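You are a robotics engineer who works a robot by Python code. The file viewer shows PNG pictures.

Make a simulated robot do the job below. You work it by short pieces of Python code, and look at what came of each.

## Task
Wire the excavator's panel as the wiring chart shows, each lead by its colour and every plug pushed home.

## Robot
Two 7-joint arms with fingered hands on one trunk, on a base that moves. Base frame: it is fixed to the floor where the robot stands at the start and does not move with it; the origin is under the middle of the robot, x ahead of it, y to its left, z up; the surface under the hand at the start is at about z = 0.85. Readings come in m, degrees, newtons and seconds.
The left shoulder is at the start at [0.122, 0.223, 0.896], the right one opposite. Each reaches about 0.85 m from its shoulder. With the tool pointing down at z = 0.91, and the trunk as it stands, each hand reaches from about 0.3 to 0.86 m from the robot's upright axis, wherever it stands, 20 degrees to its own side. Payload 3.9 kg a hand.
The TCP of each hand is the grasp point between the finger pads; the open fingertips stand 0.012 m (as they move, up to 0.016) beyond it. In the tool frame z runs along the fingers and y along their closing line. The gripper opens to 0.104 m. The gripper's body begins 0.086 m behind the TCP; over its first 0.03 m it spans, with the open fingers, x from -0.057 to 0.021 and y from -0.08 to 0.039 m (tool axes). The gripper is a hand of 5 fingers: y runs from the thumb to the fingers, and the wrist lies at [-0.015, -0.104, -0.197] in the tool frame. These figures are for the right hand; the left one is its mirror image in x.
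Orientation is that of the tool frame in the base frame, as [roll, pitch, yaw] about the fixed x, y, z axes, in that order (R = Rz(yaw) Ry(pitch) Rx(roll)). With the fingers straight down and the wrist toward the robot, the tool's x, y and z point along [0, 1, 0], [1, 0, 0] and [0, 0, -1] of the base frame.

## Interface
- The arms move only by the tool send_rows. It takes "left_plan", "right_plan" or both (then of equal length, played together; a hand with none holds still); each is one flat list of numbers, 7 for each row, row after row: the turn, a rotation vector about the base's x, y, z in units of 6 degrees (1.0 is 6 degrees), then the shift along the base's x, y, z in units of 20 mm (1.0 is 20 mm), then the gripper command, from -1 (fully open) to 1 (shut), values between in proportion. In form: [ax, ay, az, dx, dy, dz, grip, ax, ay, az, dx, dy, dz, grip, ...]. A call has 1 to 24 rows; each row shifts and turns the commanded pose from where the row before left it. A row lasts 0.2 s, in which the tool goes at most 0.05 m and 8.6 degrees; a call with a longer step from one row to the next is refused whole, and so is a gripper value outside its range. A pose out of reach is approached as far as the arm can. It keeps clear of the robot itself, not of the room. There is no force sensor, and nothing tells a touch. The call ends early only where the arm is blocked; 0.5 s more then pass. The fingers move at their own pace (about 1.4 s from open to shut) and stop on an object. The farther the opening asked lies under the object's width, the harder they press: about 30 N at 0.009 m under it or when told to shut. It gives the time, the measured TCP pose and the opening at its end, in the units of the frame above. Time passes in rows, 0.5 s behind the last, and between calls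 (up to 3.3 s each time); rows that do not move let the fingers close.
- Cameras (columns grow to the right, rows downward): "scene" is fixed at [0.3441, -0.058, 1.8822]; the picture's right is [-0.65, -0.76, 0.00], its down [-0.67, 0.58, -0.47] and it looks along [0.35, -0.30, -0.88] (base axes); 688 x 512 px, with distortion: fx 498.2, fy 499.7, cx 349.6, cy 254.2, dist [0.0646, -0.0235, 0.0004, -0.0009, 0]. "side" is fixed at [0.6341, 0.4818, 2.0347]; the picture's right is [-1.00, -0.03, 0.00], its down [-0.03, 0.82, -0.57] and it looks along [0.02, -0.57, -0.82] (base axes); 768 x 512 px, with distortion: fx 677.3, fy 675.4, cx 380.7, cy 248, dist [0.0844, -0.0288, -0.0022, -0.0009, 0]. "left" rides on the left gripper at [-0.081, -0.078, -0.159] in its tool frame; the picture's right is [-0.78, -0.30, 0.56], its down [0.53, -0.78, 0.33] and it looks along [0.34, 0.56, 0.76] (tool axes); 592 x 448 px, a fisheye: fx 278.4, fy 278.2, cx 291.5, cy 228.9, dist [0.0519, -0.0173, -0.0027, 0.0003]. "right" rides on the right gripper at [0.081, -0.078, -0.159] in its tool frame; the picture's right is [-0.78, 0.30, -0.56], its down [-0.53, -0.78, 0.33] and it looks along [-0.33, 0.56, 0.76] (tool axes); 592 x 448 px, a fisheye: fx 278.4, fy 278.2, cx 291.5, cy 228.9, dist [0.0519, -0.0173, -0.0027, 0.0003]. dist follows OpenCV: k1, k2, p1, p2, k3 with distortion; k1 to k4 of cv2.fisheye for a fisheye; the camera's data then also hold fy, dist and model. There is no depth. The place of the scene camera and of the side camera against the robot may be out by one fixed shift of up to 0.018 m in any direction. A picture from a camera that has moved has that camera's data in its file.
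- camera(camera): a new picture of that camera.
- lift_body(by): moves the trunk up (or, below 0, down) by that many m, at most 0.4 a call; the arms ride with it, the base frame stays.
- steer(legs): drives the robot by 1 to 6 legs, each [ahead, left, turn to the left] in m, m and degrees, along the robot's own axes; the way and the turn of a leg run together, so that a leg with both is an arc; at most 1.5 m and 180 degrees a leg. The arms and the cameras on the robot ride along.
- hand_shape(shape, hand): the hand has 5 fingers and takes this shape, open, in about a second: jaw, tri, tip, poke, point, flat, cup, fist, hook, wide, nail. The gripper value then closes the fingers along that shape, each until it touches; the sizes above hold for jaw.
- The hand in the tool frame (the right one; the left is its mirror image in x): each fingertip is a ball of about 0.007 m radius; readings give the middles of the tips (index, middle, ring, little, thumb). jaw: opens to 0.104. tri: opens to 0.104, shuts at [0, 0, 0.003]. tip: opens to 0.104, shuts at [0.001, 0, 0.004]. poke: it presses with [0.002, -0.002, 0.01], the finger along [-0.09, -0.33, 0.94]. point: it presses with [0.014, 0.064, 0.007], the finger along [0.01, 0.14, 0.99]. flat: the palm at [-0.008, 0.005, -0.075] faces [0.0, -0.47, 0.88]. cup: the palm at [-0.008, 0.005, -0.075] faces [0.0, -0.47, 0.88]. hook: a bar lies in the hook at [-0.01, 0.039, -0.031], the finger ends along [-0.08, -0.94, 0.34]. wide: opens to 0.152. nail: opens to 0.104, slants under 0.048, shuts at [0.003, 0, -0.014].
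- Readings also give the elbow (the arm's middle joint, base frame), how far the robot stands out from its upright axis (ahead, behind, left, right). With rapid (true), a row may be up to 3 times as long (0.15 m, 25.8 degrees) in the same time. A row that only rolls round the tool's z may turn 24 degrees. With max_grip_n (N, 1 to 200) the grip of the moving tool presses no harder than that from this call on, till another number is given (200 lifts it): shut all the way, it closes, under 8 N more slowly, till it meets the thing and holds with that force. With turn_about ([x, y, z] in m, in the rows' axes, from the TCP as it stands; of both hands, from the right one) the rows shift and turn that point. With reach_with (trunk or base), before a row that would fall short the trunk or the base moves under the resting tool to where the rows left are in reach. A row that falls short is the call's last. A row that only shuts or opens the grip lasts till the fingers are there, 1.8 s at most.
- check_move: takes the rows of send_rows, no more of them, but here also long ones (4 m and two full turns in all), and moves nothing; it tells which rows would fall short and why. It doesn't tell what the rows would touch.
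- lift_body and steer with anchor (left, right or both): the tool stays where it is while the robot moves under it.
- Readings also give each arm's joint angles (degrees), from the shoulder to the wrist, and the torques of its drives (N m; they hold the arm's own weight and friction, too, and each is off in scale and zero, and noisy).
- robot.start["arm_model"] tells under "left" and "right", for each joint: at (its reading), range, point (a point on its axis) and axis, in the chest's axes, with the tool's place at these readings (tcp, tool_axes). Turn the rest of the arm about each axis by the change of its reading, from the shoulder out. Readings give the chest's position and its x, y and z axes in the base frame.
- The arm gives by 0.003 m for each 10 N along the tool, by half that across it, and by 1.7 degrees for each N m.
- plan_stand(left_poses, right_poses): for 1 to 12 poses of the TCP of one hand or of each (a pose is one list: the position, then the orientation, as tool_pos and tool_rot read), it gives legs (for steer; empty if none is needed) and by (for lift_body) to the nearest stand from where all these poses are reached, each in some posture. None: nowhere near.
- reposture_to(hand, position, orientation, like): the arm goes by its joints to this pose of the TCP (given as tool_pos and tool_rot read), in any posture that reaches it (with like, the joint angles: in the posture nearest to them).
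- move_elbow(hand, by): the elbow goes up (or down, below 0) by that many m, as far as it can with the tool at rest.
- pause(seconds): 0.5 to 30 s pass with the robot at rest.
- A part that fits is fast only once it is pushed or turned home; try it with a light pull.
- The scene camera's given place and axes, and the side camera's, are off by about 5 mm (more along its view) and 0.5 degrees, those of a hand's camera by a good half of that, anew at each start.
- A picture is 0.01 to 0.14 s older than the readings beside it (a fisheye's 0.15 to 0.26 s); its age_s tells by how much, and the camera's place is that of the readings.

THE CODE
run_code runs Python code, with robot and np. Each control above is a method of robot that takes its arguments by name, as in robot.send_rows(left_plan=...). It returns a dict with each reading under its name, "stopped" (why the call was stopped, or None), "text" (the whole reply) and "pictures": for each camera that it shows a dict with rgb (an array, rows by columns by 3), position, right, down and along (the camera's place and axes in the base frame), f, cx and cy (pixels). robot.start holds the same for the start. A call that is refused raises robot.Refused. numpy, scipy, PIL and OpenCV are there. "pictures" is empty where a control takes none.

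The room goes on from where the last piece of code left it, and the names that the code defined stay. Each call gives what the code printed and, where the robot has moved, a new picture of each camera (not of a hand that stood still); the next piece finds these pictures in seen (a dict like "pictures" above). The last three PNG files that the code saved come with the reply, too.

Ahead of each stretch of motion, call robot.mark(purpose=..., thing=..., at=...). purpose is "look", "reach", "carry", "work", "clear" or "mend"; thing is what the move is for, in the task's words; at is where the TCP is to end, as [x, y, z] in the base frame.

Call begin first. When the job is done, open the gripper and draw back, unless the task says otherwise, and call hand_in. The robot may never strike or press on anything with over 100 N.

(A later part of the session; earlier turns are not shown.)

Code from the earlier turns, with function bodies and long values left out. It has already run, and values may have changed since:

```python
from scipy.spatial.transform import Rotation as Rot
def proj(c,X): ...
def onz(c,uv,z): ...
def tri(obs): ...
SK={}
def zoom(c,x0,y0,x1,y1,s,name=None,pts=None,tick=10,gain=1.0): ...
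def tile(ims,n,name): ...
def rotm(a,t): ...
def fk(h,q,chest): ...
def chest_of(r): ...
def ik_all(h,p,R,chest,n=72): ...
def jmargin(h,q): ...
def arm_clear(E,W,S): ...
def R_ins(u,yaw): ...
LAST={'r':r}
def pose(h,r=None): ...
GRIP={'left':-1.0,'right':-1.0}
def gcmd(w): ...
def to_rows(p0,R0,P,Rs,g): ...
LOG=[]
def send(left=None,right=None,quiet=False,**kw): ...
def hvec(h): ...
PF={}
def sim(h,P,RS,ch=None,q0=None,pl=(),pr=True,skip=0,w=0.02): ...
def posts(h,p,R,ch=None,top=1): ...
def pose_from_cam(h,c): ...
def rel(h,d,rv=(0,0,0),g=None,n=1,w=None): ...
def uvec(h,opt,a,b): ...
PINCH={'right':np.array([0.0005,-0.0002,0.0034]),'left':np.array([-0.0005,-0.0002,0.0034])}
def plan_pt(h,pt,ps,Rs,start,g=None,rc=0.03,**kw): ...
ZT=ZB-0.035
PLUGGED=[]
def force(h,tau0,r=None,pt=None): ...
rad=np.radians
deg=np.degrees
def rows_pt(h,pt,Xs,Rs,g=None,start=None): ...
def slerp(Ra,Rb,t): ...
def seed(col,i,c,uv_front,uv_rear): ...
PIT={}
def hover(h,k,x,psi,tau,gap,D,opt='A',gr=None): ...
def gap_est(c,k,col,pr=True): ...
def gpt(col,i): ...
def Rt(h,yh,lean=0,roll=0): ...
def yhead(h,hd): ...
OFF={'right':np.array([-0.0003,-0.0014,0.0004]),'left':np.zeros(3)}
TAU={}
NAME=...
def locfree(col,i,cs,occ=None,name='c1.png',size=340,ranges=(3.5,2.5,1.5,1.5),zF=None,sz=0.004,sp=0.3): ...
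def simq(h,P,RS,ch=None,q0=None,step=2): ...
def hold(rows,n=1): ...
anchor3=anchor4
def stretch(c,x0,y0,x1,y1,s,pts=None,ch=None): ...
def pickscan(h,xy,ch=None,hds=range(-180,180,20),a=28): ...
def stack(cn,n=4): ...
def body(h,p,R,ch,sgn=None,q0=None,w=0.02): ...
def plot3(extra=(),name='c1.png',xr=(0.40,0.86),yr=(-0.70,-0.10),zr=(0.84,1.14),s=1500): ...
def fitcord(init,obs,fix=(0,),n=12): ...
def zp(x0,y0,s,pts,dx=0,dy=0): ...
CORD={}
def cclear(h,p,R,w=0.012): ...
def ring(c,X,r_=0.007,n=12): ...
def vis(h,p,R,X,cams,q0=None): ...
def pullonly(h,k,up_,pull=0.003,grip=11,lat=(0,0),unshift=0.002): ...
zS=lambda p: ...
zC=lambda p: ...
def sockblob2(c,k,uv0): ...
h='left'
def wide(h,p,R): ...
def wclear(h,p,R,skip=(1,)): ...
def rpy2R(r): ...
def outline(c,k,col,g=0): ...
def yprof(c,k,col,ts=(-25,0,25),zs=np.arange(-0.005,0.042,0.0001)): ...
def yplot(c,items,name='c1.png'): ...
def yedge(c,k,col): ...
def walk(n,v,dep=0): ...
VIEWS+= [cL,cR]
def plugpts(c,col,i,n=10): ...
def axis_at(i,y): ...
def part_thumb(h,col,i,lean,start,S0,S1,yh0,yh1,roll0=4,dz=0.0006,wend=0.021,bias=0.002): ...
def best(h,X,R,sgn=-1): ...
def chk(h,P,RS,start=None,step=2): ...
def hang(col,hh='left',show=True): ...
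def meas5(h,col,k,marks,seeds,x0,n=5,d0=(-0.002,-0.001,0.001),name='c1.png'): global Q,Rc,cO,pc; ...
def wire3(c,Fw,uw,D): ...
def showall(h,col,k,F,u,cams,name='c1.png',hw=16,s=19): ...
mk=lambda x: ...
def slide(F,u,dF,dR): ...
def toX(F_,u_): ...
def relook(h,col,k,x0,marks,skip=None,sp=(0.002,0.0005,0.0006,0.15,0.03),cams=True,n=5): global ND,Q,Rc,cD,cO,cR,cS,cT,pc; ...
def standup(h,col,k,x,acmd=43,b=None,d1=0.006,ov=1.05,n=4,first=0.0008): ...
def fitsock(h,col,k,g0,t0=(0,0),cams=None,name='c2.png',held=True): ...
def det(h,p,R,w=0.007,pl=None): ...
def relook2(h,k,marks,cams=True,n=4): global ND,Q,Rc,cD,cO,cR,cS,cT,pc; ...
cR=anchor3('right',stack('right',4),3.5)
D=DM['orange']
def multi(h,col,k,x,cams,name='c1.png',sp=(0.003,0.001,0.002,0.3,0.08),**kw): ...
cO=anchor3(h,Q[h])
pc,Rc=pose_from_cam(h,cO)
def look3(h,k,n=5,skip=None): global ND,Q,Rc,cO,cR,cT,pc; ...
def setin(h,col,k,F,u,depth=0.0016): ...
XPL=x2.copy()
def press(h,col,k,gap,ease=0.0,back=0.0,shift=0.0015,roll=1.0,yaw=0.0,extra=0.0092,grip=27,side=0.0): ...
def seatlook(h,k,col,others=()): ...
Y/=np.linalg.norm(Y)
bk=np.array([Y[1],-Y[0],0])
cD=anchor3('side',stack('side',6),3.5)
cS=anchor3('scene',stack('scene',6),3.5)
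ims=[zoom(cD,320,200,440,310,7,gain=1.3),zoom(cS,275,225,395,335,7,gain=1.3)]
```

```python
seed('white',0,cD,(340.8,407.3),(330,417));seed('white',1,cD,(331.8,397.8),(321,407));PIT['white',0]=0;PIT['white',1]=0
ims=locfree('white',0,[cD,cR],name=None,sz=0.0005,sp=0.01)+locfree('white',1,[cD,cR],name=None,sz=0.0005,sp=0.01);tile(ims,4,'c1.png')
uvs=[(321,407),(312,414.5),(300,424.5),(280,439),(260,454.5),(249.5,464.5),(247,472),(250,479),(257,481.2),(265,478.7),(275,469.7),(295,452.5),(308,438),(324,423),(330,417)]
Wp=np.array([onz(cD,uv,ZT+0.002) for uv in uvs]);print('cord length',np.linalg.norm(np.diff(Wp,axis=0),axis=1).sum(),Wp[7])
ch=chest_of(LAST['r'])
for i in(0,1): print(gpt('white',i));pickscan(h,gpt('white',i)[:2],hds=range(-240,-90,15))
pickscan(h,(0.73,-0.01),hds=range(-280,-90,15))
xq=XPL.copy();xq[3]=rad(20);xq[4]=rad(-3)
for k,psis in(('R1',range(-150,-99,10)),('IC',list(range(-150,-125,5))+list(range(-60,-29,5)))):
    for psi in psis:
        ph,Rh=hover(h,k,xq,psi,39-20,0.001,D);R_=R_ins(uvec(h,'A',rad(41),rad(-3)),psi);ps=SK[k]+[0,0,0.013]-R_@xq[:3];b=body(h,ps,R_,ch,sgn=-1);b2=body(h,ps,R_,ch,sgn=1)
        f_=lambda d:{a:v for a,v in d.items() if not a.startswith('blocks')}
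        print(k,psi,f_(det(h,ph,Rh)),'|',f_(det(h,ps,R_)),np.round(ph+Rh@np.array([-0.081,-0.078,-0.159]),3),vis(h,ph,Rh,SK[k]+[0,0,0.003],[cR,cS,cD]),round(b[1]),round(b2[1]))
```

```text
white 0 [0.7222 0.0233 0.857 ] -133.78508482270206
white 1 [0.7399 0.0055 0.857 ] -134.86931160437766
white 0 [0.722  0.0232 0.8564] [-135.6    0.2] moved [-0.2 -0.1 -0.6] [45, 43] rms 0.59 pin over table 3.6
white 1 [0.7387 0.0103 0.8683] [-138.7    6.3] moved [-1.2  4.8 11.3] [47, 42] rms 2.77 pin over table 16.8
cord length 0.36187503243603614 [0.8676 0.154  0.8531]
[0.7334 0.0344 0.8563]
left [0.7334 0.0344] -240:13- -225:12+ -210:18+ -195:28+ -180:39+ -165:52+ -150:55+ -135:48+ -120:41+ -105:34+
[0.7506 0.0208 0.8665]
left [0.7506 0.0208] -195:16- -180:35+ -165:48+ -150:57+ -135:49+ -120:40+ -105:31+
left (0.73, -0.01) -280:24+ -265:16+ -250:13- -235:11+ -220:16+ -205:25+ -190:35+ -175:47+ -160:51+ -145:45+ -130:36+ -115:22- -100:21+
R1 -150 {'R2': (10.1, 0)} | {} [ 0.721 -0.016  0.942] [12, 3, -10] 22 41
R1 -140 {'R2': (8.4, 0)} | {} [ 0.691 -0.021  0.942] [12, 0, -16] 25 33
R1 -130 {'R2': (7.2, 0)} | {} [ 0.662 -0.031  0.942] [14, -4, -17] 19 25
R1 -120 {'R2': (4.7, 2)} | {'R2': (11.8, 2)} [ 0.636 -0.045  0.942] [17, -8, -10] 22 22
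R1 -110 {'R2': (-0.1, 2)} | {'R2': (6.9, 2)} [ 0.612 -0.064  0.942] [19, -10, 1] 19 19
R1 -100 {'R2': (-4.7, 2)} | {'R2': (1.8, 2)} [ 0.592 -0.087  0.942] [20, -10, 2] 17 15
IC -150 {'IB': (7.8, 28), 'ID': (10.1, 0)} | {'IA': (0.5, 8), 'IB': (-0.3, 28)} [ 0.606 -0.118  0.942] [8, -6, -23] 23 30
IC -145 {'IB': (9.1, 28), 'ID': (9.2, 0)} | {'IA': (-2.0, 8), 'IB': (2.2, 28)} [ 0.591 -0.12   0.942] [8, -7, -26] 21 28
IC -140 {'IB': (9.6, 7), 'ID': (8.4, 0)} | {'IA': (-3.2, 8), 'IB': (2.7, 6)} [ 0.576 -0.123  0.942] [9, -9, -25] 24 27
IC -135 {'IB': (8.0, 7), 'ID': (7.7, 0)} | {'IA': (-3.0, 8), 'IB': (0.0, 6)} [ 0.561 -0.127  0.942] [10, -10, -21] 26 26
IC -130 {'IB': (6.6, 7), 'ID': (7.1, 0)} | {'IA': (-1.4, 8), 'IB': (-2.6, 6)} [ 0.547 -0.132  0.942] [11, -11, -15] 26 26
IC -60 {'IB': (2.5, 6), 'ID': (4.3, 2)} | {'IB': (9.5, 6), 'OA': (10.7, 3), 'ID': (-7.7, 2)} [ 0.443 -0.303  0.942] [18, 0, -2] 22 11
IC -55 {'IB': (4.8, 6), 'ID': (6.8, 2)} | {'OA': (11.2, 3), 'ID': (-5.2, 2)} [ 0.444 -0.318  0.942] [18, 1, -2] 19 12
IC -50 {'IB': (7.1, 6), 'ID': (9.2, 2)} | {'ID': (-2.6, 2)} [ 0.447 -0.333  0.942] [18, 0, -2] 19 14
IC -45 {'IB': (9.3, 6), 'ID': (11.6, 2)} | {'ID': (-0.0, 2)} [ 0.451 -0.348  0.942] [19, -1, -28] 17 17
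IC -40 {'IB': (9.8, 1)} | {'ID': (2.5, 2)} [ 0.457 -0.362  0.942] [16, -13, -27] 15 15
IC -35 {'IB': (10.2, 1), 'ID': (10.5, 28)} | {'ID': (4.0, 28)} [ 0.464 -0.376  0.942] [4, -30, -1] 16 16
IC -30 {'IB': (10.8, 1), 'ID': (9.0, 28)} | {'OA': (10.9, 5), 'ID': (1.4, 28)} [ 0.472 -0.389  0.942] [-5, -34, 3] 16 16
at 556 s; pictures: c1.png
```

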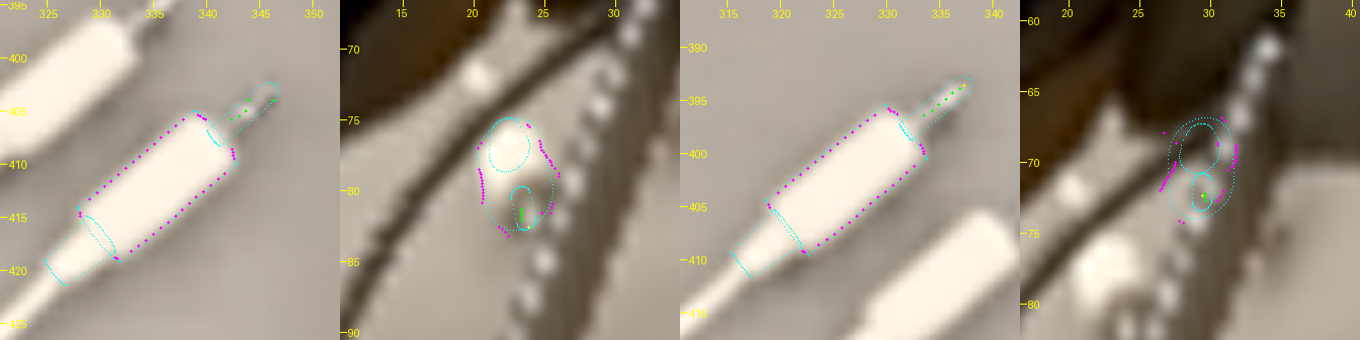

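```python
seed('white',0,cD,(340.8,407.3),(330,417));seed('white',1,cD,(331.8,397.8),(321,407));PIT['white',0]=0;PIT['white',1]=0
for i in(0,1): locfree('white',i,[cD],name=None,sz=0.0002,sp=0.005);PIT['white',i]=0
G=gpt('white',1);hd=PF['white',1][1];yh=yhead(h,hd);print(G,gpt('white',0),yh)
Rp=Rt(h,yh,27,3);S0=(G+gpt('white',0))/2+hvec(hd)*0.004;S0[2]=ZT+0.0093;TH=np.array([-0.0003,-0.047,0.0022])+OFF[h]
posts(h,S0-Rp@TH,Rp);R=Rt(h,yh,27);posts(h,G-R@PINCH[h],R);print(wclear(h,S0+hvec(rad(yh))*-0.029-Rp@TH,Rp))
st=(pc,Rc);X0=pc+Rc@PINCH[h];Hp=S0+[0,0,0.02]-Rp@TH+Rp@PINCH[h]
pts=[X0+bk*0.03+[0,0,0.006],X0+bk*0.04+[0,0,0.06],np.array([0.60,-0.25,1.05]),np.array([0.71,-0.07,1.06]),Hp+[0,0,0.07],Hp]
fr=[0,0.02,0.25,0.75,1,1]
rows,P,RS=plan_pt(h,PINCH[h],pts,[slerp(Rc,Rp,f) for f in fr],st,rc=0.02,e0=3.0,e1=2,g=gcmd(0.018),v=0.04,w=7.5)
n=len(rows);rows[:,6]=np.interp(np.arange(n),[0,n*0.45,n*0.75],[gcmd(0.018),gcmd(0.018),gcmd(0.078)])
q=sim(h,P,RS,pl=[k for k in PLUGGED if k!='ID']);simq(h,P,RS,step=1);print([min(cclear(h,p,R,0.02).values()) for p,R in zip(P,RS)]);chk(h,P,RS,start=st)
```

```text
white 0 [0.7222 0.0233 0.857 ] -133.78508482270206
white 1 [0.7399 0.0055 0.857 ] -134.86931160437766
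white 0 [0.7222 0.0233 0.857 ] [-134.5   -0. ] moved [ 0.  0. -0.] [46] rms 0.38 pin over table 4.1
white 1 [0.7401 0.006  0.857 ] [-135.8   -0. ] moved [0.2 0.4 0. ] [47] rms 0.26 pin over table 4.1
[0.7516 0.0171 0.857 ] [0.7335 0.0347 0.857 ] -45.79852712117696
   [-14.  69.  -0.  73. 122. -44. -35.] margin 42 clear 86 [0.5118 0.265  1.1381]
   [ 25.  84. -64.  73. -15.  33. 122.] margin 50 clear 106 [0.5529 0.2493 1.2152]
   [-21.  68.   4.  74. 122. -45. -36.] margin 42 clear 80 [0.4991 0.2752 1.1355]
   [ 34.  86. -79.  74.  -8.  33. 115.] margin 57 clear 96 [0.5524 0.2513 1.2222]
({'table': 5}, {})
left 18 rows; joint margin [31 28 23 17 13 10 10 12 14 19 24 30 38 26 15  7 -3 -4] 
 arm [ 89  91 112 131 149 171 174 179 180 204 212 207 188 172 161 140 124 118] 
 hand [ 10  17  37  59  82 111 120 128 139 126 111 103  97 102 102  80  50  40] 
 q end [  60.   87. -100.   76.  168.  -32.  -59.]
0 [  75   46 -116  112   -9  -57   49] m 31 dq 2
1 [  75   46 -116  116   -9  -61   48] m 28 dq 4
2 [  79   47 -117  121   -4  -64   47] m 23 dq 5
3 [  83   51 -114  127    3  -64   46] m 17 dq 7
4 [  89   59 -114  131   11  -60   47] m 13 dq 8
5 [  97   66 -114  134   20  -56   46] m 10 dq 10
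6 [  95   75 -109  134   29  -50   41] m 10 dq 9
7 [ 103   83 -116  132   38  -43   38] m 12 dq 9
8 [ -5  89  -5 130  51 -40  28] m 14 dq 111
9 [  7 104 -25 125  58 -22  35] m 19 dq 21
10 [ 12 109 -34 120  87 -14  13] m 24 dq 29
11 [ 32 106 -51 114 112 -21 -10] m 30 dq 25
12 [ 43 103 -64 106 125 -25 -22] m 38 dq 13
13 [ 45 100 -70  97 138 -29 -32] m 26 dq 13
14 [ 49  95 -77  87 149 -34 -40] m 15 dq 11
15 [ 57  91 -91  81 157 -34 -48] m 7 dq 14
16 [  75   88 -114   77  167  -32  -57] m -3 dq 23
17 [  60   87 -100   76  168  -32  -59] m -4 dq 15
[18, 26, 34, 44, 55, 78, 85, 86, 91, 99, 113, 132, 138, 149, 169, 175, 179, 181]
every row is in reach
left fingertips at the last pose, as now bent (base frame): [[0.779, -0.014, 0.902], [0.799, 0.02, 0.933], [0.809, 0.035, 0.93], [0.818, 0.045, 0.93], [0.772, 0.005, 0.897]]
at 556 s; pictures: scene, side
```

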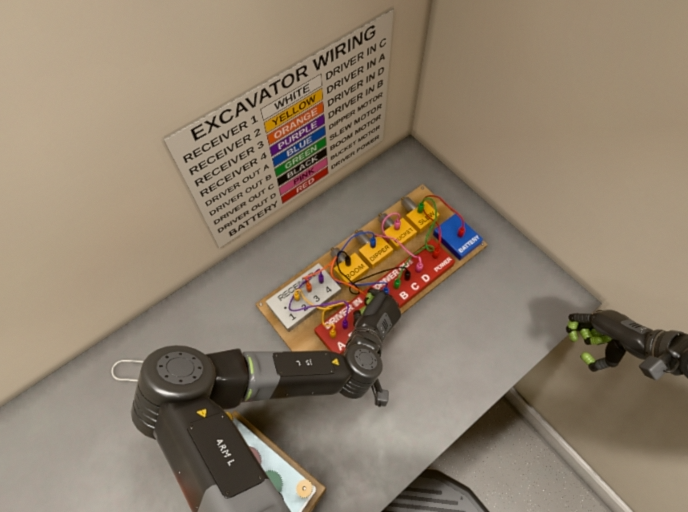

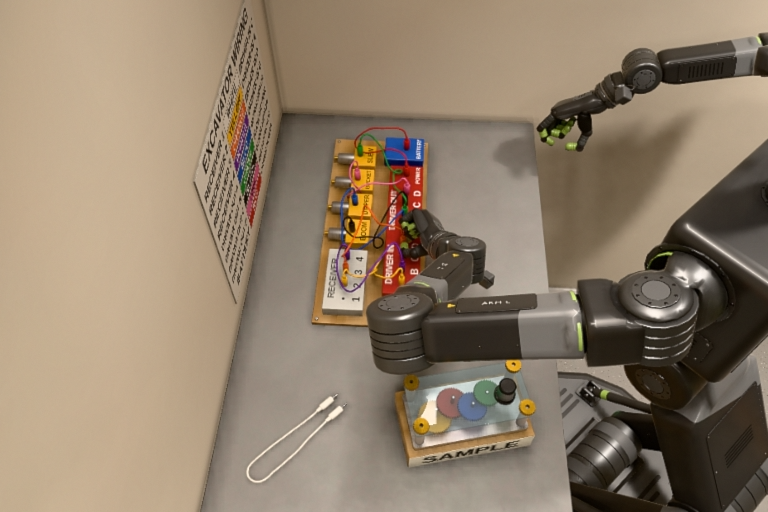

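```python
def nearq(h,p,R,q0,ch):
    qq,E,W,S=ik_all(h,p,R,ch,240);c=np.linalg.norm(qq-q0,axis=1)+0.03*np.maximum(0,12-jmargin(h,qq));return qq[np.argmin(c)]
q0=rad(LAST['r']['left_joint angles'])
Xa=X0+bk*0.04+[0,0,0.10];qa=nearq(h,Xa-Rc@PINCH[h],Rc,q0,ch)
Xb=Hp+[0,0,0.10];qb=nearq(h,Xb-Rp@PINCH[h],Rp,rad([45,85,-90,85,-8,30,110]),ch);print(np.round(deg(qa)),np.round(deg(qb)))
mids=[];mR=[]
for f in np.linspace(0,1,7)[1:-1]:
    p,R=fk(h,qa+(qb-qa)*f,ch)[:2];mids.append(p+R@PINCH[h]);mR.append(R);print(np.round(mids[-1],3))
pts=[X0+bk*0.03+[0,0,0.006],X0+bk*0.04+[0,0,0.07]]+mids+[Xb-[0,0,0.02],Hp]
rows,P,RS=plan_pt(h,PINCH[h],pts,[Rc,Rc]+mR+[Rp,Rp],st,rc=0.02,e0=3.0,e1=2,g=gcmd(0.018),v=0.04,w=7.5)
n=len(rows);rows[:,6]=np.interp(np.arange(n),[0,n*0.45,n*0.75],[gcmd(0.018),gcmd(0.018),gcmd(0.078)])
q=sim(h,P,RS,pl=[k for k in PLUGGED if k!='ID']);simq(h,P,RS,step=1);print([min(cclear(h,p,R,0.02).values()) for p,R in zip(P,RS)]);chk(h,P,RS,start=st,step=1)
```

```text
[  85.   49. -113.  128.    5.  -67.   40.] [ 48.  97. -73.  86. -32.  37. 144.]
[ 0.614 -0.325  0.996]
[ 0.661 -0.307  0.992]
[ 0.705 -0.263  0.988]
[ 0.742 -0.194  0.983]
[ 0.766 -0.105  0.985]
left 21 rows; joint margin [31 29 23 20 21 22 24 27 30 33 37 40 44 47 33 41 32 26 40 34 47] 
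 arm [ 89  91 110 131 133 132 127 119 107  96  85  88  96 111 127 138 149 158 139 124 118] 
 hand [ 10  17  35  55  57  58  59  56  57  65  55  49  57  79 102 105 100  96  79  50  40] 
 q end [  60.   87. -100.   76.  -12.   32.  121.]
0 [  75   46 -116  112   -9  -57   49] m 31 dq 2
1 [  75   46 -116  115   -9  -61   48] m 29 dq 4
2 [  79   47 -117  121   -5  -64   46] m 23 dq 5
3 [  84   48 -117  124    0  -64   46] m 20 dq 6
4 [  84   52 -114  123   -1  -59   50] m 21 dq 5
5 [  82   55 -111  122   -1  -53   55] m 22 dq 5
6 [  80   58 -108  120   -2  -47   60] m 24 dq 6
7 [  77   62 -104  117   -4  -40   66] m 27 dq 7
8 [  73   65 -100  114   -7  -33   73] m 30 dq 7
9 [ 69  69 -95 111  -8 -24  79] m 33 dq 9
10 [ 63  73 -89 107  -9 -15  86] m 37 dq 9
11 [ 66  77 -92 104 -14  -7  98] m 40 dq 12
12 [ 58  81 -84 100 -33   2 121] m 44 dq 23
13 [ 63  84 -90  97 -23   9 117] m 47 dq 10
14 [  87   87 -114   94  -20   16  120] m 33 dq 24
15 [  78   90 -104   91  -28   23  131] m 41 dq 11
16 [  86   93 -111   88  -34   30  140] m 32 dq 9
17 [  92   95 -116   84  -37   37  146] m 26 dq 7
18 [ 60  91 -93  80 -23  34 132] m 40 dq 32
19 [  74   88 -113   77  -13   32  123] m 34 dq 20
20 [  60   87 -100   76  -12   32  121] m 47 dq 14
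[18, 25, 33, 39, 33, 26, 18, 9, 10, 19, 26, 11, 20, 48, 77, 108, 140, 173, 176, 179, 181]
every row is in reach
left fingertips at the last pose, as now bent (base frame): [[0.78, -0.014, 0.902], [0.799, 0.02, 0.933], [0.809, 0.035, 0.93], [0.818, 0.045, 0.93], [0.772, 0.005, 0.897]]
at 556 s; pictures: scene, side
```

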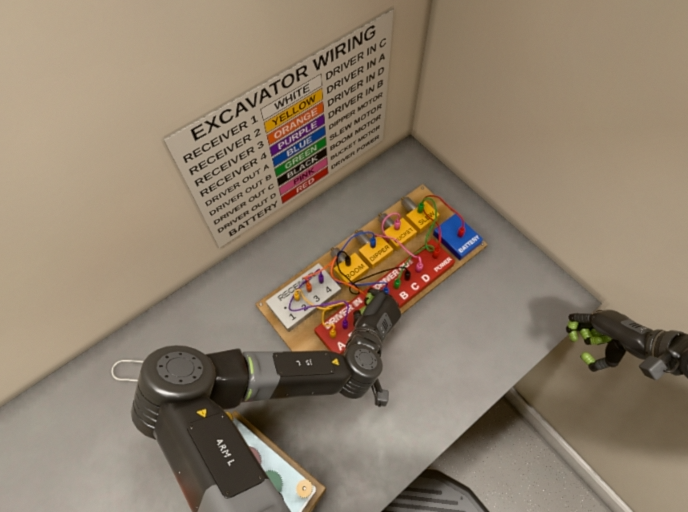

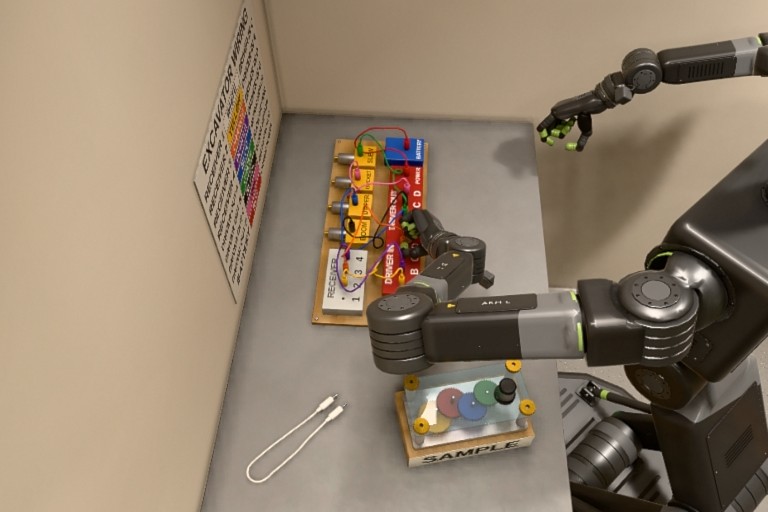

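```python
oD=zp(320,200,7,[(178,430),(168,400),(160,388),(200,340),(245,255),(285,140),(315,45),(345,70),(390,140),(420,170),(500,178),(560,190),(580,215)])
oS=zp(275,225,7,[(1072,400),(1062,380),(1040,373),(1100,355),(1180,310),(1240,270),(1272,222),(1250,250),(1235,320),(1255,375),(1320,405),(1400,445),(1475,490)],dx=840)
oR=zp(60,0,9,[(515,205),(497,165),(525,105),(600,5),(478,5),(530,105),(575,205)])
top=tri([(cD,oD[6]),(cS,oS[6])]);print(top)
init=[SK['R3']+[0,0,0.035],SK['R3']+[0.003,0,0.07],(0.72,-0.27,1.01),top[0],(0.66,-0.3,1.0),(0.625,-0.32,0.96),SK['ID']+[0,0,0.035]]
CORD['orange']=fitcord(init,[(cD,oD),(cS,oS),(cR,oR)],fix=(0,13),n=14)
pD=zp(320,200,7,[(192,345),(170,310),(135,340),(118,430),(130,540),(175,620),(215,642),(270,610),(335,520),(420,400),(490,320),(525,300),(560,350),(578,430)])
pS=zp(275,225,7,[(1160,340),(1148,313),(1100,350),(1040,400),(990,470),(955,530),(942,590),(990,600),(1100,575),(1200,550),(1300,535),(1350,555),(1352,600),(1335,660)],dx=840)
init=[SK['R4']+[0,0,0.035],(0.738,-0.29,0.935),(0.75,-0.28,0.905),(0.745,-0.23,0.9),(0.725,-0.2,0.915),(0.69,-0.21,0.945),(0.65,-0.25,0.96),(0.63,-0.28,0.96),SK['IB']+[0,0,0.035]]
CORD['purple']=fitcord(init,[(cD,pD),(cS,pS),(cR,zp(0,0,1,[(141,35),(139,31.5)]))],fix=(0,15),n=16)
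plot3(xr=(0.55,0.82),yr=(-0.45,-0.12),zr=(0.84,1.1),s=2200)
```

```text
(array([ 0.6921, -0.305 ,  1.0371]), [array([-0.1, -0.1]), array([0. , 0.2])])
len 0.353 [0.7, 0.4, 0.3]
len 0.347 [0.1, 0.1, 1.1]
at 556 s; pictures: c1.png
```

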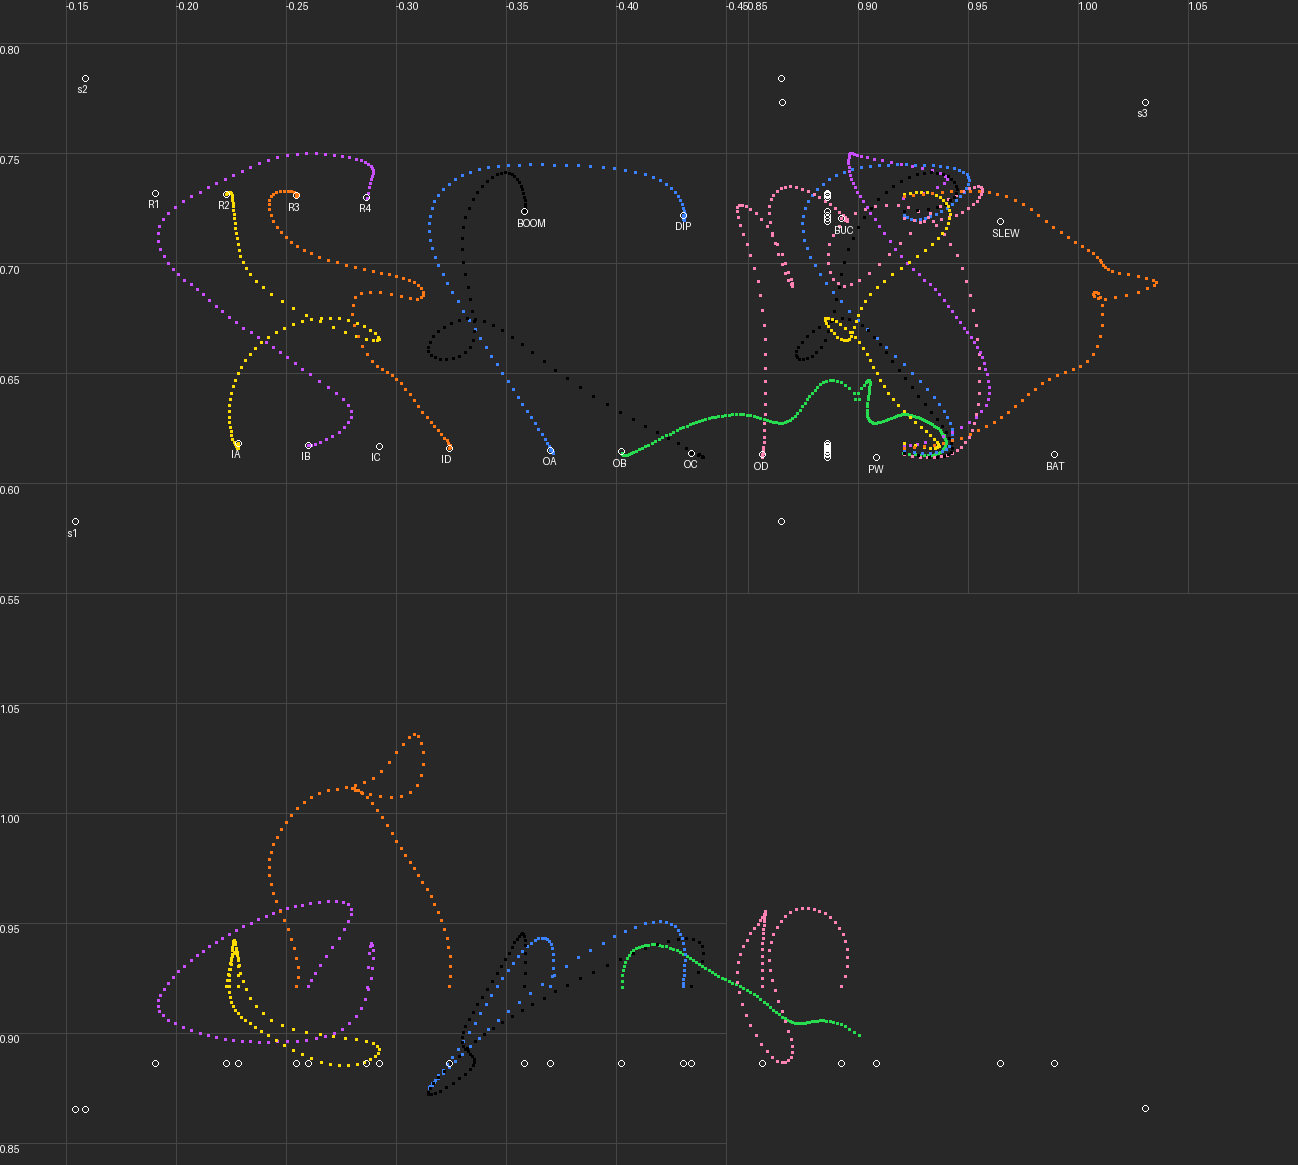

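```python
Xa=X0+bk*0.04+[0,0.02,0.17];qa=nearq(h,Xa-Rc@PINCH[h],Rc,q0,ch)
Xb=Hp+[0,-0.01,0.15];qb=nearq(h,Xb-Rp@PINCH[h],Rp,rad([55,90,-90,85,-20,30,125]),ch);print(np.round(deg(qa)),np.round(deg(qb)))
mids=[];mR=[]
for f in np.linspace(0,1,7)[1:-1]:
    p,R=fk(h,qa+(qb-qa)*f,ch)[:2];mids.append(p+R@PINCH[h]+np.array([-0.01,0.02,0.02])*np.sin(np.pi*f));mR.append(R);print(np.round(mids[-1],3))
pts=[X0+bk*0.03+[0,0,0.006],X0+bk*0.042+[0,0,0.07],X0+bk*0.035+[0,0.01,0.14]]+mids+[Hp+[0,0,0.08],Hp]
rows,P,RS=plan_pt(h,PINCH[h],pts,[Rc,Rc,Rc]+mR+[Rp,Rp],st,rc=0.02,e0=3.0,e1=2,g=gcmd(0.018),v=0.04,w=7.5)
n=len(rows);rows[:,6]=np.interp(np.arange(n),[0,n*0.5,n*0.78],[gcmd(0.018),gcmd(0.018),gcmd(0.078)])
q=sim(h,P,RS,pl=[k for k in PLUGGED if k!='ID']);simq(h,P,RS,step=1);print([min(cclear(h,p,R,0.02).values()) for p,R in zip(P,RS)])
```

```text
[  95.   55. -110.  135.   17.  -68.   34.] [ 59.  98. -75.  89. -43.  43. 157.]
[ 0.61  -0.313  1.097]
[ 0.653 -0.3    1.117]
[ 0.694 -0.261  1.119]
[ 0.73  -0.2    1.101]
[ 0.759 -0.117  1.072]
left 25 rows; joint margin [31 29 23 18 15 13 13 13 14 15 18 20 24 29  9 15 21 23 22 22 22 21  7 -3 -4] 
 arm [ 89  91 109 133 160 179 181 183 183 181 175 168 163 161 168 168 173 177 173 168 165 159 139 123 118] 
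 hand [ 10  17  35  63  93 120 130 141 151 159 164 168 161 149 145 144 129 116 109 105 100  96  78  49  40] 
 q end [  60.   87. -100.   76.  168.  -32.  -59.]
0 [  75   46 -116  112   -9  -57   49] m 31 dq 2
1 [  75   46 -116  115   -9  -61   48] m 29 dq 4
2 [  78   46 -117  121   -5  -64   46] m 23 dq 5
3 [  84   48 -117  126    1  -66   44] m 18 dq 6
4 [  92   50 -118  129    7  -66   42] m 15 dq 7
5 [  95   53 -114  131   12  -64   40] m 13 dq 5
6 [  94   57 -112  131   11  -60   44] m 13 dq 5
7 [  93   61 -109  131   10  -55   48] m 13 dq 5
8 [  92   64 -105  130    9  -50   52] m 14 dq 5
9 [  89   68 -101  129    8  -44   57] m 15 dq 6
10 [ 85  71 -96 126   6 -37  62] m 18 dq 7
11 [ 78  75 -90 124   4 -29  68] m 20 dq 7
12 [ 71  79 -82 120   6 -19  71] m 24 dq 10
13 [ 77  83 -89 115   4  -9  81] m 29 dq 10
14 [ 123   85 -138  111   71    1   22] m 9 dq 67
15 [  98   89 -112  106  149  -10  -53] m 15 dq 78
16 [  99   92 -112  103  143  -18  -44] m 21 dq 9
17 [ 102   94 -114   98  141  -26  -39] m 23 dq 8
18 [  91   95 -107   95  142  -29  -38] m 22 dq 10
19 [  88   96 -106   92  142  -32  -36] m 22 dq 4
20 [  86   96 -107   89  142  -35  -35] m 22 dq 4
21 [  90   95 -114   84  143  -37  -35] m 21 dq 8
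22 [ 61  91 -94  80 157 -34 -48] m 7 dq 29
23 [  74   88 -113   77  167  -32  -57] m -3 dq 19
24 [  60   87 -100   76  168  -32  -59] m -4 dq 14
[5, 24, 33, 49, 65, 74, 77, 79, 82, 82, 78, 75, 78, 88, 97, 111, 127, 144, 157, 169, 178, 188, 180, 177, 177]
at 556 s; pictures: none, as the robot has not moved
```

```python
for j in(173,174,175,178,179,180,187,188,200,201,202,203,206,207,208):
    print(j,LOG[j][3]['left_joint angles'],LOG[j][3]['t'])
r=robot.check_move(left_plan=[float(v) for v in np.ravel(to_rows(pc,Rc,P[1:],RS[1:],GRIP[h]))]);print({k:v for k,v in r.items() if k not in('pictures',)})
```

```text
173 [62.1, 50.6, -77.8, 54.4, 139.9, -58.1, -32.9] 369.7
174 [4.3, 84.3, -35.9, 79.5, 146.5, -45.2, -52.3] 378.4
175 [37.4, 56.9, -42.2, 43.4, 115.1, -86.3, -71.4] 381.1
178 [76.4, 68.0, -33.4, 73.4, 89.2, -93.5, -52.9] 387.4
179 [100.2, 1.7, -83.5, 87.7, 46.2, -89.6, 16.9] 395.7
180 [75.2, 23.2, -102.5, 83.4, 18.1, -55.7, 26.2] 401.2
187 [71.0, 23.3, -98.1, 92.5, 12.6, -62.3, 37.3] 410.2
188 [64.7, 11.2, -82.2, 63.7, 47.4, -48.1, 40.8] 412.4
200 [76.2, 16.9, -98.6, 62.9, 18.0, -43.6, 26.8] 432.0
201 [83.9, 47.4, -88.3, 89.4, 121.3, -80.1, -88.4] 435.7
202 [85.1, 30.4, -123.6, 110.1, 89.2, -98.8, -120.6] 438.7
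203 [80.5, 29.1, -132.7, 116.8, 72.6, -95.8, -119.7] 441.4
206 [112.4, 59.7, -96.4, 113.6, 141.7, -59.2, -103.6] 447.3
207 [134.1, 10.9, -112.9, 117.4, 73.4, -87.2, 61.1] 451.4
208 [84.0, 3.3, -113.8, 64.5, 44.0, -92.6, 60.2] 455.5
{'stopped': None, 'text': 'every row is in reach\nleft fingertips at the last pose, as now bent (base frame): [[0.779, -0.014, 0.902], [0.799, 0.02, 0.932], [0.809, 0.035, 0.93], [0.818, 0.045, 0.93], [0.772, 0.005, 0.897]]', 'every row is in reach': '', 'left fingertips at the last pose, as now bent (base frame)': [[0.779, -0.014, 0.902], [0.799, 0.02, 0.932], [0.809, 0.035, 0.93], [0.818, 0.045, 0.93], [0.772, 0.005, 0.897]]}
at 556 s; pictures: scene, side
```

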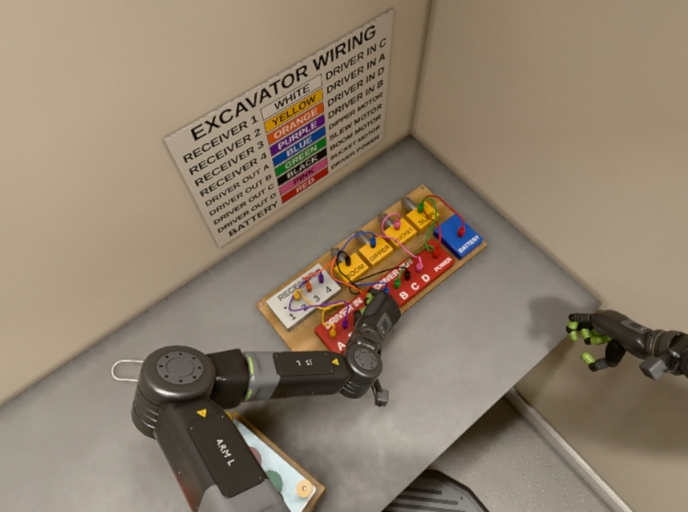

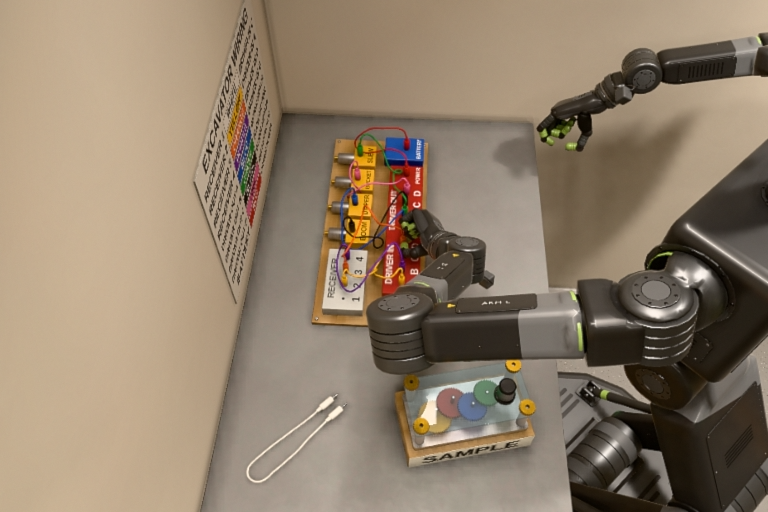

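```python
pts=[X0+bk*0.03+[0,0,0.006],X0+bk*0.042+[0,0,0.065],np.array([0.60,-0.25,1.06]),np.array([0.70,-0.08,1.07]),Hp+[0,0,0.07],Hp]
fr=[0,0.02,0.22,0.72,1,1]
rows,P,RS=plan_pt(h,PINCH[h],pts,[slerp(Rc,Rp,f) for f in fr],st,rc=0.02,e0=3.0,e1=2,g=gcmd(0.017),v=0.038,w=7)
n=len(rows);rows[:,6]=np.interp(np.arange(n),[0,n*0.45,n*0.75],[gcmd(0.017),gcmd(0.017),gcmd(0.078)])
print(n,[min(cclear(h,p,R,0.02).values()) for p,R in zip(P,RS)]);q=sim(h,P,RS,pl=[k for k in PLUGGED if k!='ID'])
robot.mark(purpose='clear',thing='orange plug in DRIVER IN D',at=list(map(float,P[3])))
r=send(left=np.r_[rel(h,[0,0,0],g=gcmd(0.017)),rows[:4]],max_grip_n=20);print(r['left_fingertips'])
look3(h,'IC');VIEWS.append(cO)
for k,c in(('IA','yellow'),('IB','purple'),('ID','orange'),('OA','blue'),('OB','green'),('OC','black'),('OD','pink')):
    print(k,yedge(cO,k,c),end=' ');gap_est(cO,k,c)
zoom(cO,280,90,480,420,4,'c1.png',gain=1.5,tick=20)
```

```text
20 [5, 23, 33, 48, 56, 63, 72, 77, 84, 98, 110, 128, 149, 162, 167, 173, 184, 180, 177, 177]
left 20 rows; joint margin [ 31  29  24  18  14  11   9   9  11 -31   4  12  15  15  13  11   7  -5  -8 -15] 
 arm [ 89  90 109 128 144 163 178 181 185 192 183 181 179 168 156 151 151 137 125 121] 
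 hand [ 10  16  35  58  79 104 126 131 138 148 134 120 110  99  96 105 100  77  49  40] 
 q end [ 103.   85. -147.   76.  179.  -32.  -66.]
t 558.7 stopped: None chest [0.1132, -0.0806, 1.2533] base [0.1312, -0.1004, -45.7]
left [0.5907, -0.3119, 0.9662] [173.6, -46.5, -2.5] open 0.0166 
   q [83.5, 50.0, -114.8, 126.1, 2.0, -64.7, 43.7] elbow [0.6243, 0.0551, 1.2189] 
   tips [-0.0036, 0.0162, -0.0133] [-0.0032, -0.0162, -0.0147] tau [12.03, 1.0, 6.06, 2.66, -0.74, -0.26, 0.12]
[[-0.0036, 0.0162, -0.0133], [0.0073, -0.0041, -0.0466], [0.0248, -0.0061, -0.0542], [0.0359, -0.0074, -0.0619], [-0.0032, -0.0162, -0.0147]]
[-1.3 -0.9 -4.7  0.7 -0.8 -2.7] [0.3 0.3 0.4 0.9 1.6 1.3] ['lR3', 'lIC', 'tIC', 'lID', 'tID', 'lOA', 'lOB', 'lOC', 'lOD', 'l0PW', 'l1PW', 'l1BAT']
(with 270 edges) IA (np.float64(0.7), np.float64(27.8)) edges at [(np.float64(0.5), 33), (np.float64(10.5), 13), (np.float64(2.5), 13)]
IB (np.float64(0.5), np.float64(27.4)) edges at [(np.float64(0.9), 75), (np.float64(2.1), 32), (np.float64(11.2), 10)]
ID (np.float64(0.7), np.float64(27.4)) edges at [(np.float64(0.8), 54), (np.float64(2.6), 13), (np.float64(3.7), 13)]
OA (np.float64(1.1), np.float64(28.5)) edges at [(np.float64(1.8), 57), (np.float64(11.0), 16), (np.float64(13.4), 9)]
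OB (np.float64(0.4), np.float64(27.3)) edges at [(np.float64(0.5), 48), (np.float64(9.7), 17), (np.float64(13.2), 8)]
OC (np.float64(0.0), np.float64(26.8)) edges at [(np.float64(0.7), 57), (np.float64(3.8), 7), (np.float64(5.5), 6)]
OD (np.float64(0.0), np.float64(26.0)) edges at [(np.float64(0.0), 46), (np.float64(2.8), 17), (np.float64(7.6), 11)]
at 559 s; pictures: scene, left, side, c1.png
```

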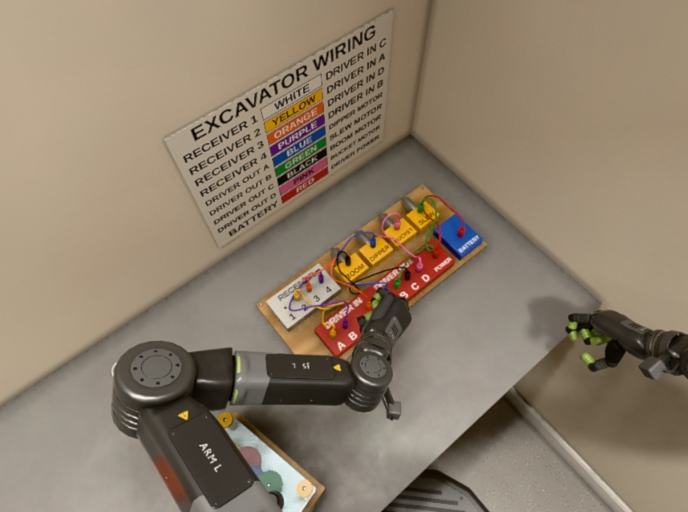

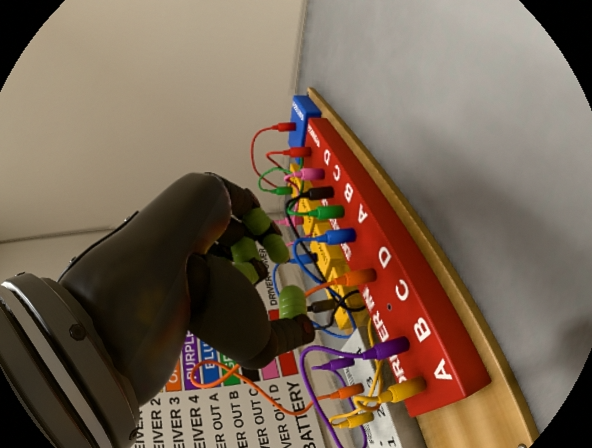

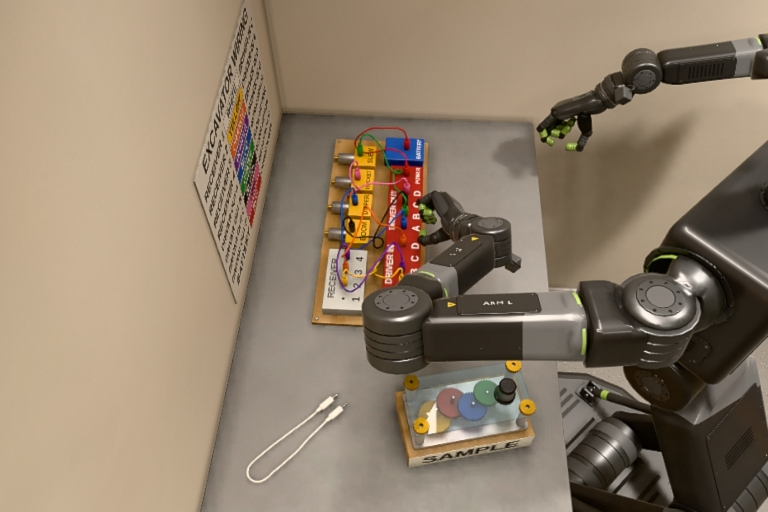

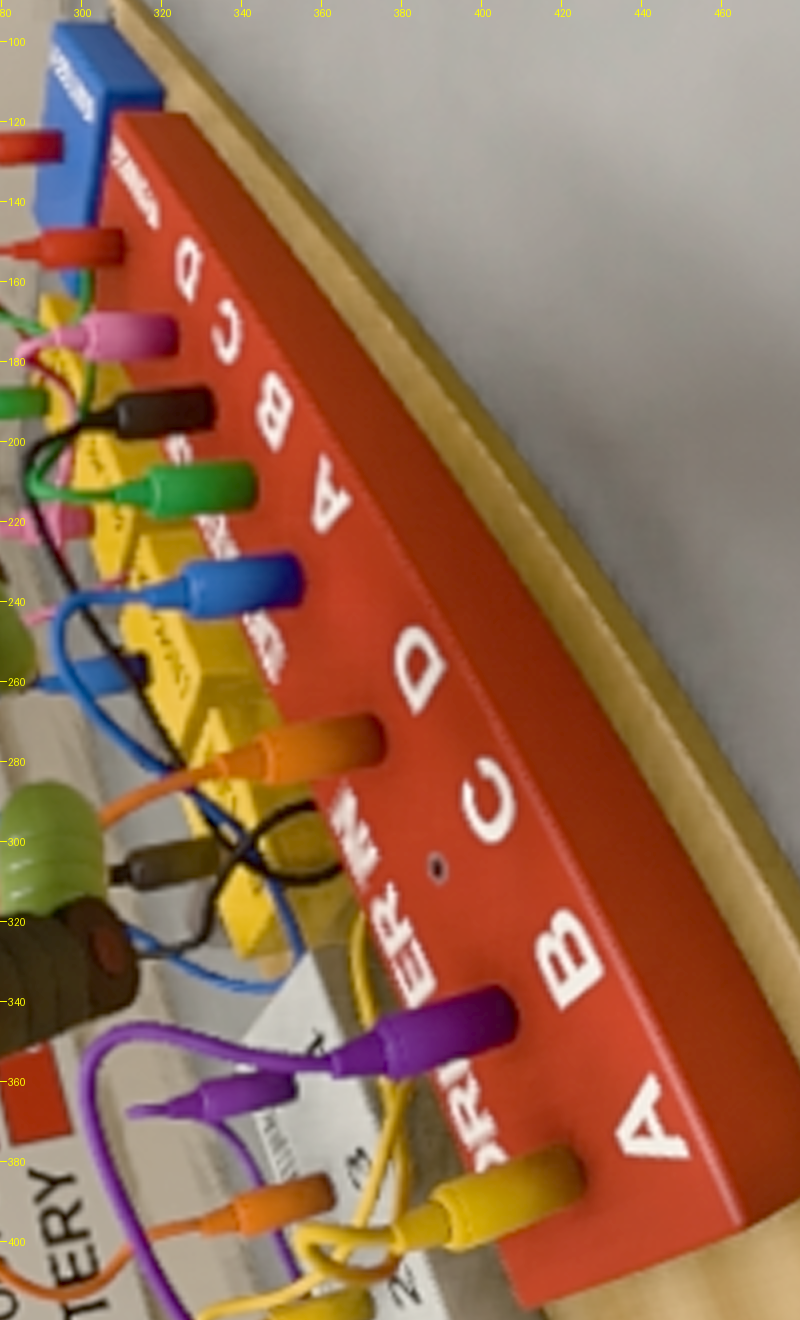

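```python
rem=hold(rows[4:]);r=robot.check_move(left_plan=[float(v) for v in rem.ravel()]);print(r['text'][:300])
if r['text'].startswith('every row'):
    robot.mark(purpose='reach',thing='white plug',at=list(map(float,P[-1])))
    r=send(left=rem)
```

```text
every row is in reach
left fingertips at the last pose, as now bent (base frame): [[0.792, -0.015, 0.898], [0.794, 0.017, 0.922], [0.805, 0.033, 0.921], [0.813, 0.043, 0.922], [0.77, 0.008, 0.897]]
t 564.4 stopped: None chest [0.1127, -0.0792, 1.2531] base [0.1312, -0.1003, -45.7]
left [0.7768, -0.0046, 0.8829] [177.2, 26.6, 44.0] open 0.0759 
   q [50.3, 87.4, -88.6, 76.2, 165.0, -32.5, -56.8] elbow [0.5526, 0.2556, 1.2316] 
   tips [-0.0001, 0.0459, 0.004] [-0.0003, -0.0472, 0.0031] tau [6.63, 11.37, 5.82, 0.2, 0.48, -0.08, 0.12]
at 564 s; pictures: scene, left, side
```

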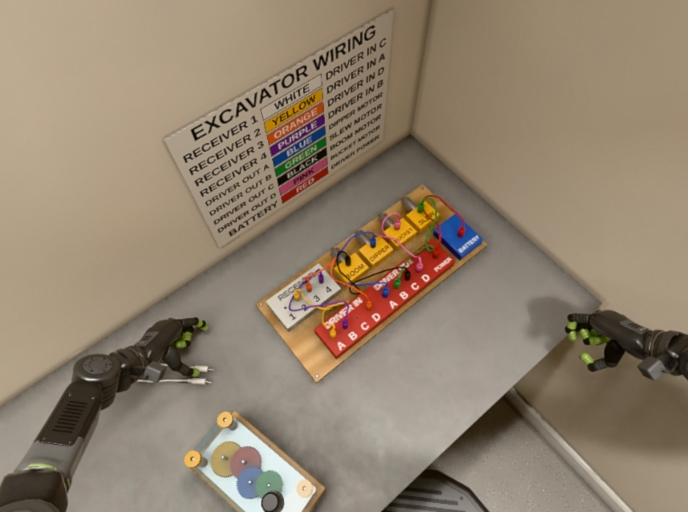

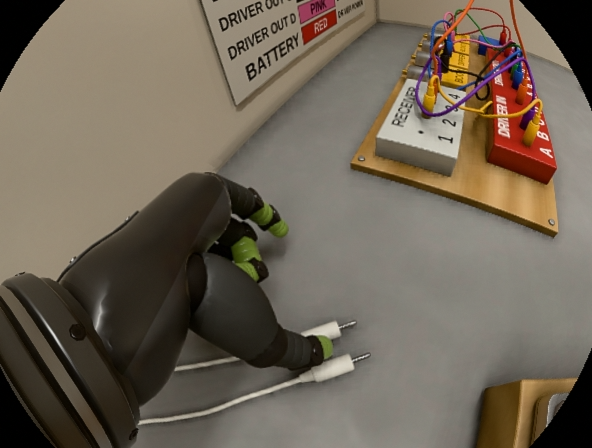

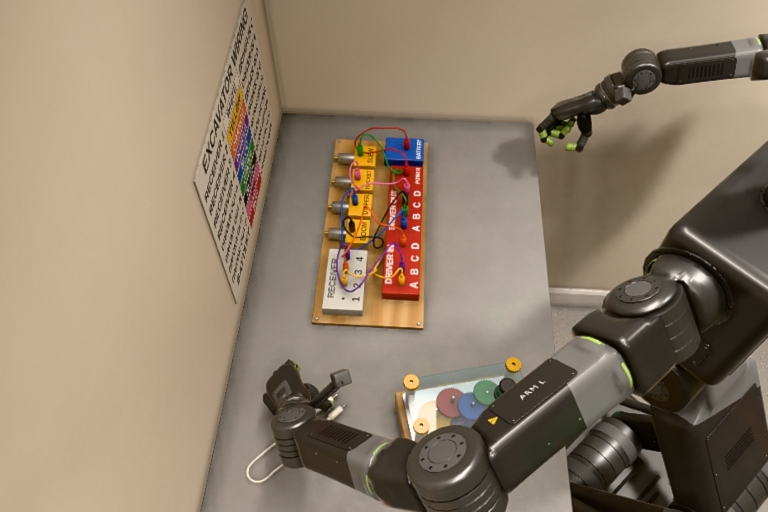

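```python
print(P[-1],pose(h)[0],deg(Rot.from_matrix(RS[-1]@pose(h)[1].T).as_rotvec()))
Q={h:stack(h,4)};cO=anchor3(h,Q[h]);pc,Rc=pose_from_cam(h,cO);print(np.round(cO['nudge']*1000,1),np.round(cO['sd']*1000,1),list(cO['obs']))
cS=anchor3('scene',stack('scene',4),3.5);cR=anchor3('right',stack('right',4),3.5);cD=anchor3('side',stack('side',4),3.5)
tp=pc+(np.array(LAST['r'][h+'_fingertips'])+OFF[h])@Rc.T;print(tp[4],S0)
ims=[zoom(cO,290,305,380,395,7,pts=plugpts(cO,'white',0)+plugpts(cO,'white',1)+[tuple(p)+((255,255,0),) for p in ring(cO,tp[4])]),
zoom(cS,170,350,220,400,12,pts=plugpts(cS,'white',0,4)+plugpts(cS,'white',1,4)+[tuple(p)+((255,255,0),) for p in ring(cS,tp[4])]),zoom(cR,5,45,55,95,12,pts=plugpts(cR,'white',0,4)+plugpts(cR,'white',1,4)+[tuple(p)+((255,255,0),) for p in ring(cR,tp[4])])];tile(ims,3,'c1.png')
ch=chest_of(LAST['r']);qq,E,W,S=ik_all(h,*pose(h),ch,48);m=jmargin(h,qq);c=arm_clear(E,W,S)
for i in np.argsort(E[:,2]):
    if m[i]>-3 and qq[i,5]<0 and qq[i,2]<0.6: print(np.round(deg(qq[i])).astype(int),round(m[i]),np.round(E[i],3),round(c[i]*1000))
```

```text
[ 0.7745 -0.0092  0.8848] [ 0.7768 -0.0046  0.8829] [-0.4066  0.163   0.2916]
[-0.3 -0.8 -0.4  0.3  0.  -0.3] [0.3 0.3 0.3 1.  1.  0.6] ['sR1', 'lR1', 'tR1', 'lR2', 'tR2', 'lIA', 'tIA', 'lIB', 'tIB', 'tIC', 'tID', 'tOA', 'l1BOOM', 'l0DIP', 'l1DIP', 'l0BUC', 'l1BUC']
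(with 268 edges) [0.7414 0.0261 0.8789] [0.7396 0.0231 0.8604]
[ -1  42  32  76  77 -77 -26] 38 [0.472 0.199 1.018] 26
[ -4  46  28  76  83 -72 -25] 43 [0.475 0.217 1.032] 38
[ -7  50  25  76  88 -67 -25] 48 [0.479 0.233 1.049] 49
[-10  54  21  76  94 -62 -25] 53 [0.484 0.246 1.067] 60
[-12  58  17  76 100 -58 -25] 54 [0.49  0.257 1.086] 71
[-15  63  13  76 107 -53 -27] 51 [0.497 0.266 1.106] 82
[-17  67   9  76 114 -49 -29] 49 [0.505 0.272 1.127] 92
[-18  72   4  76 122 -44 -32] 42 [0.514 0.274 1.149] 102
[-18  76  -2  76 131 -41 -36] 33 [0.523 0.274 1.17 ] 107
[-16  80 -10  76 141 -37 -42] 23 [0.533 0.271 1.191] 111
[ -5  85 -27  76 152 -35 -48] 12 [0.543 0.265 1.211] 115
[ 50  87 -88  76 165 -33 -56] -1 [0.553 0.256 1.23 ] 119
[ -58  104    2   76 -156  -34  -82] 8 [0.582 0.214 1.276] 128
[ -59  108   -4   76 -144  -36  -90] 7 [0.591 0.196 1.288] 130
[ -60  113   -8   76 -134  -39  -95] 6 [0.599 0.176 1.297] 132
[ -62  117  -13   76 -125  -43 -100] 4 [0.606 0.155 1.303] 134
[ -64  121  -17   76 -117  -47 -103] 2 [0.612 0.133 1.306] 134
[ -67  126  -21   76 -109  -52 -106] -1 [0.617 0.11  1.307] 134
at 564 s; pictures: c1.png
```

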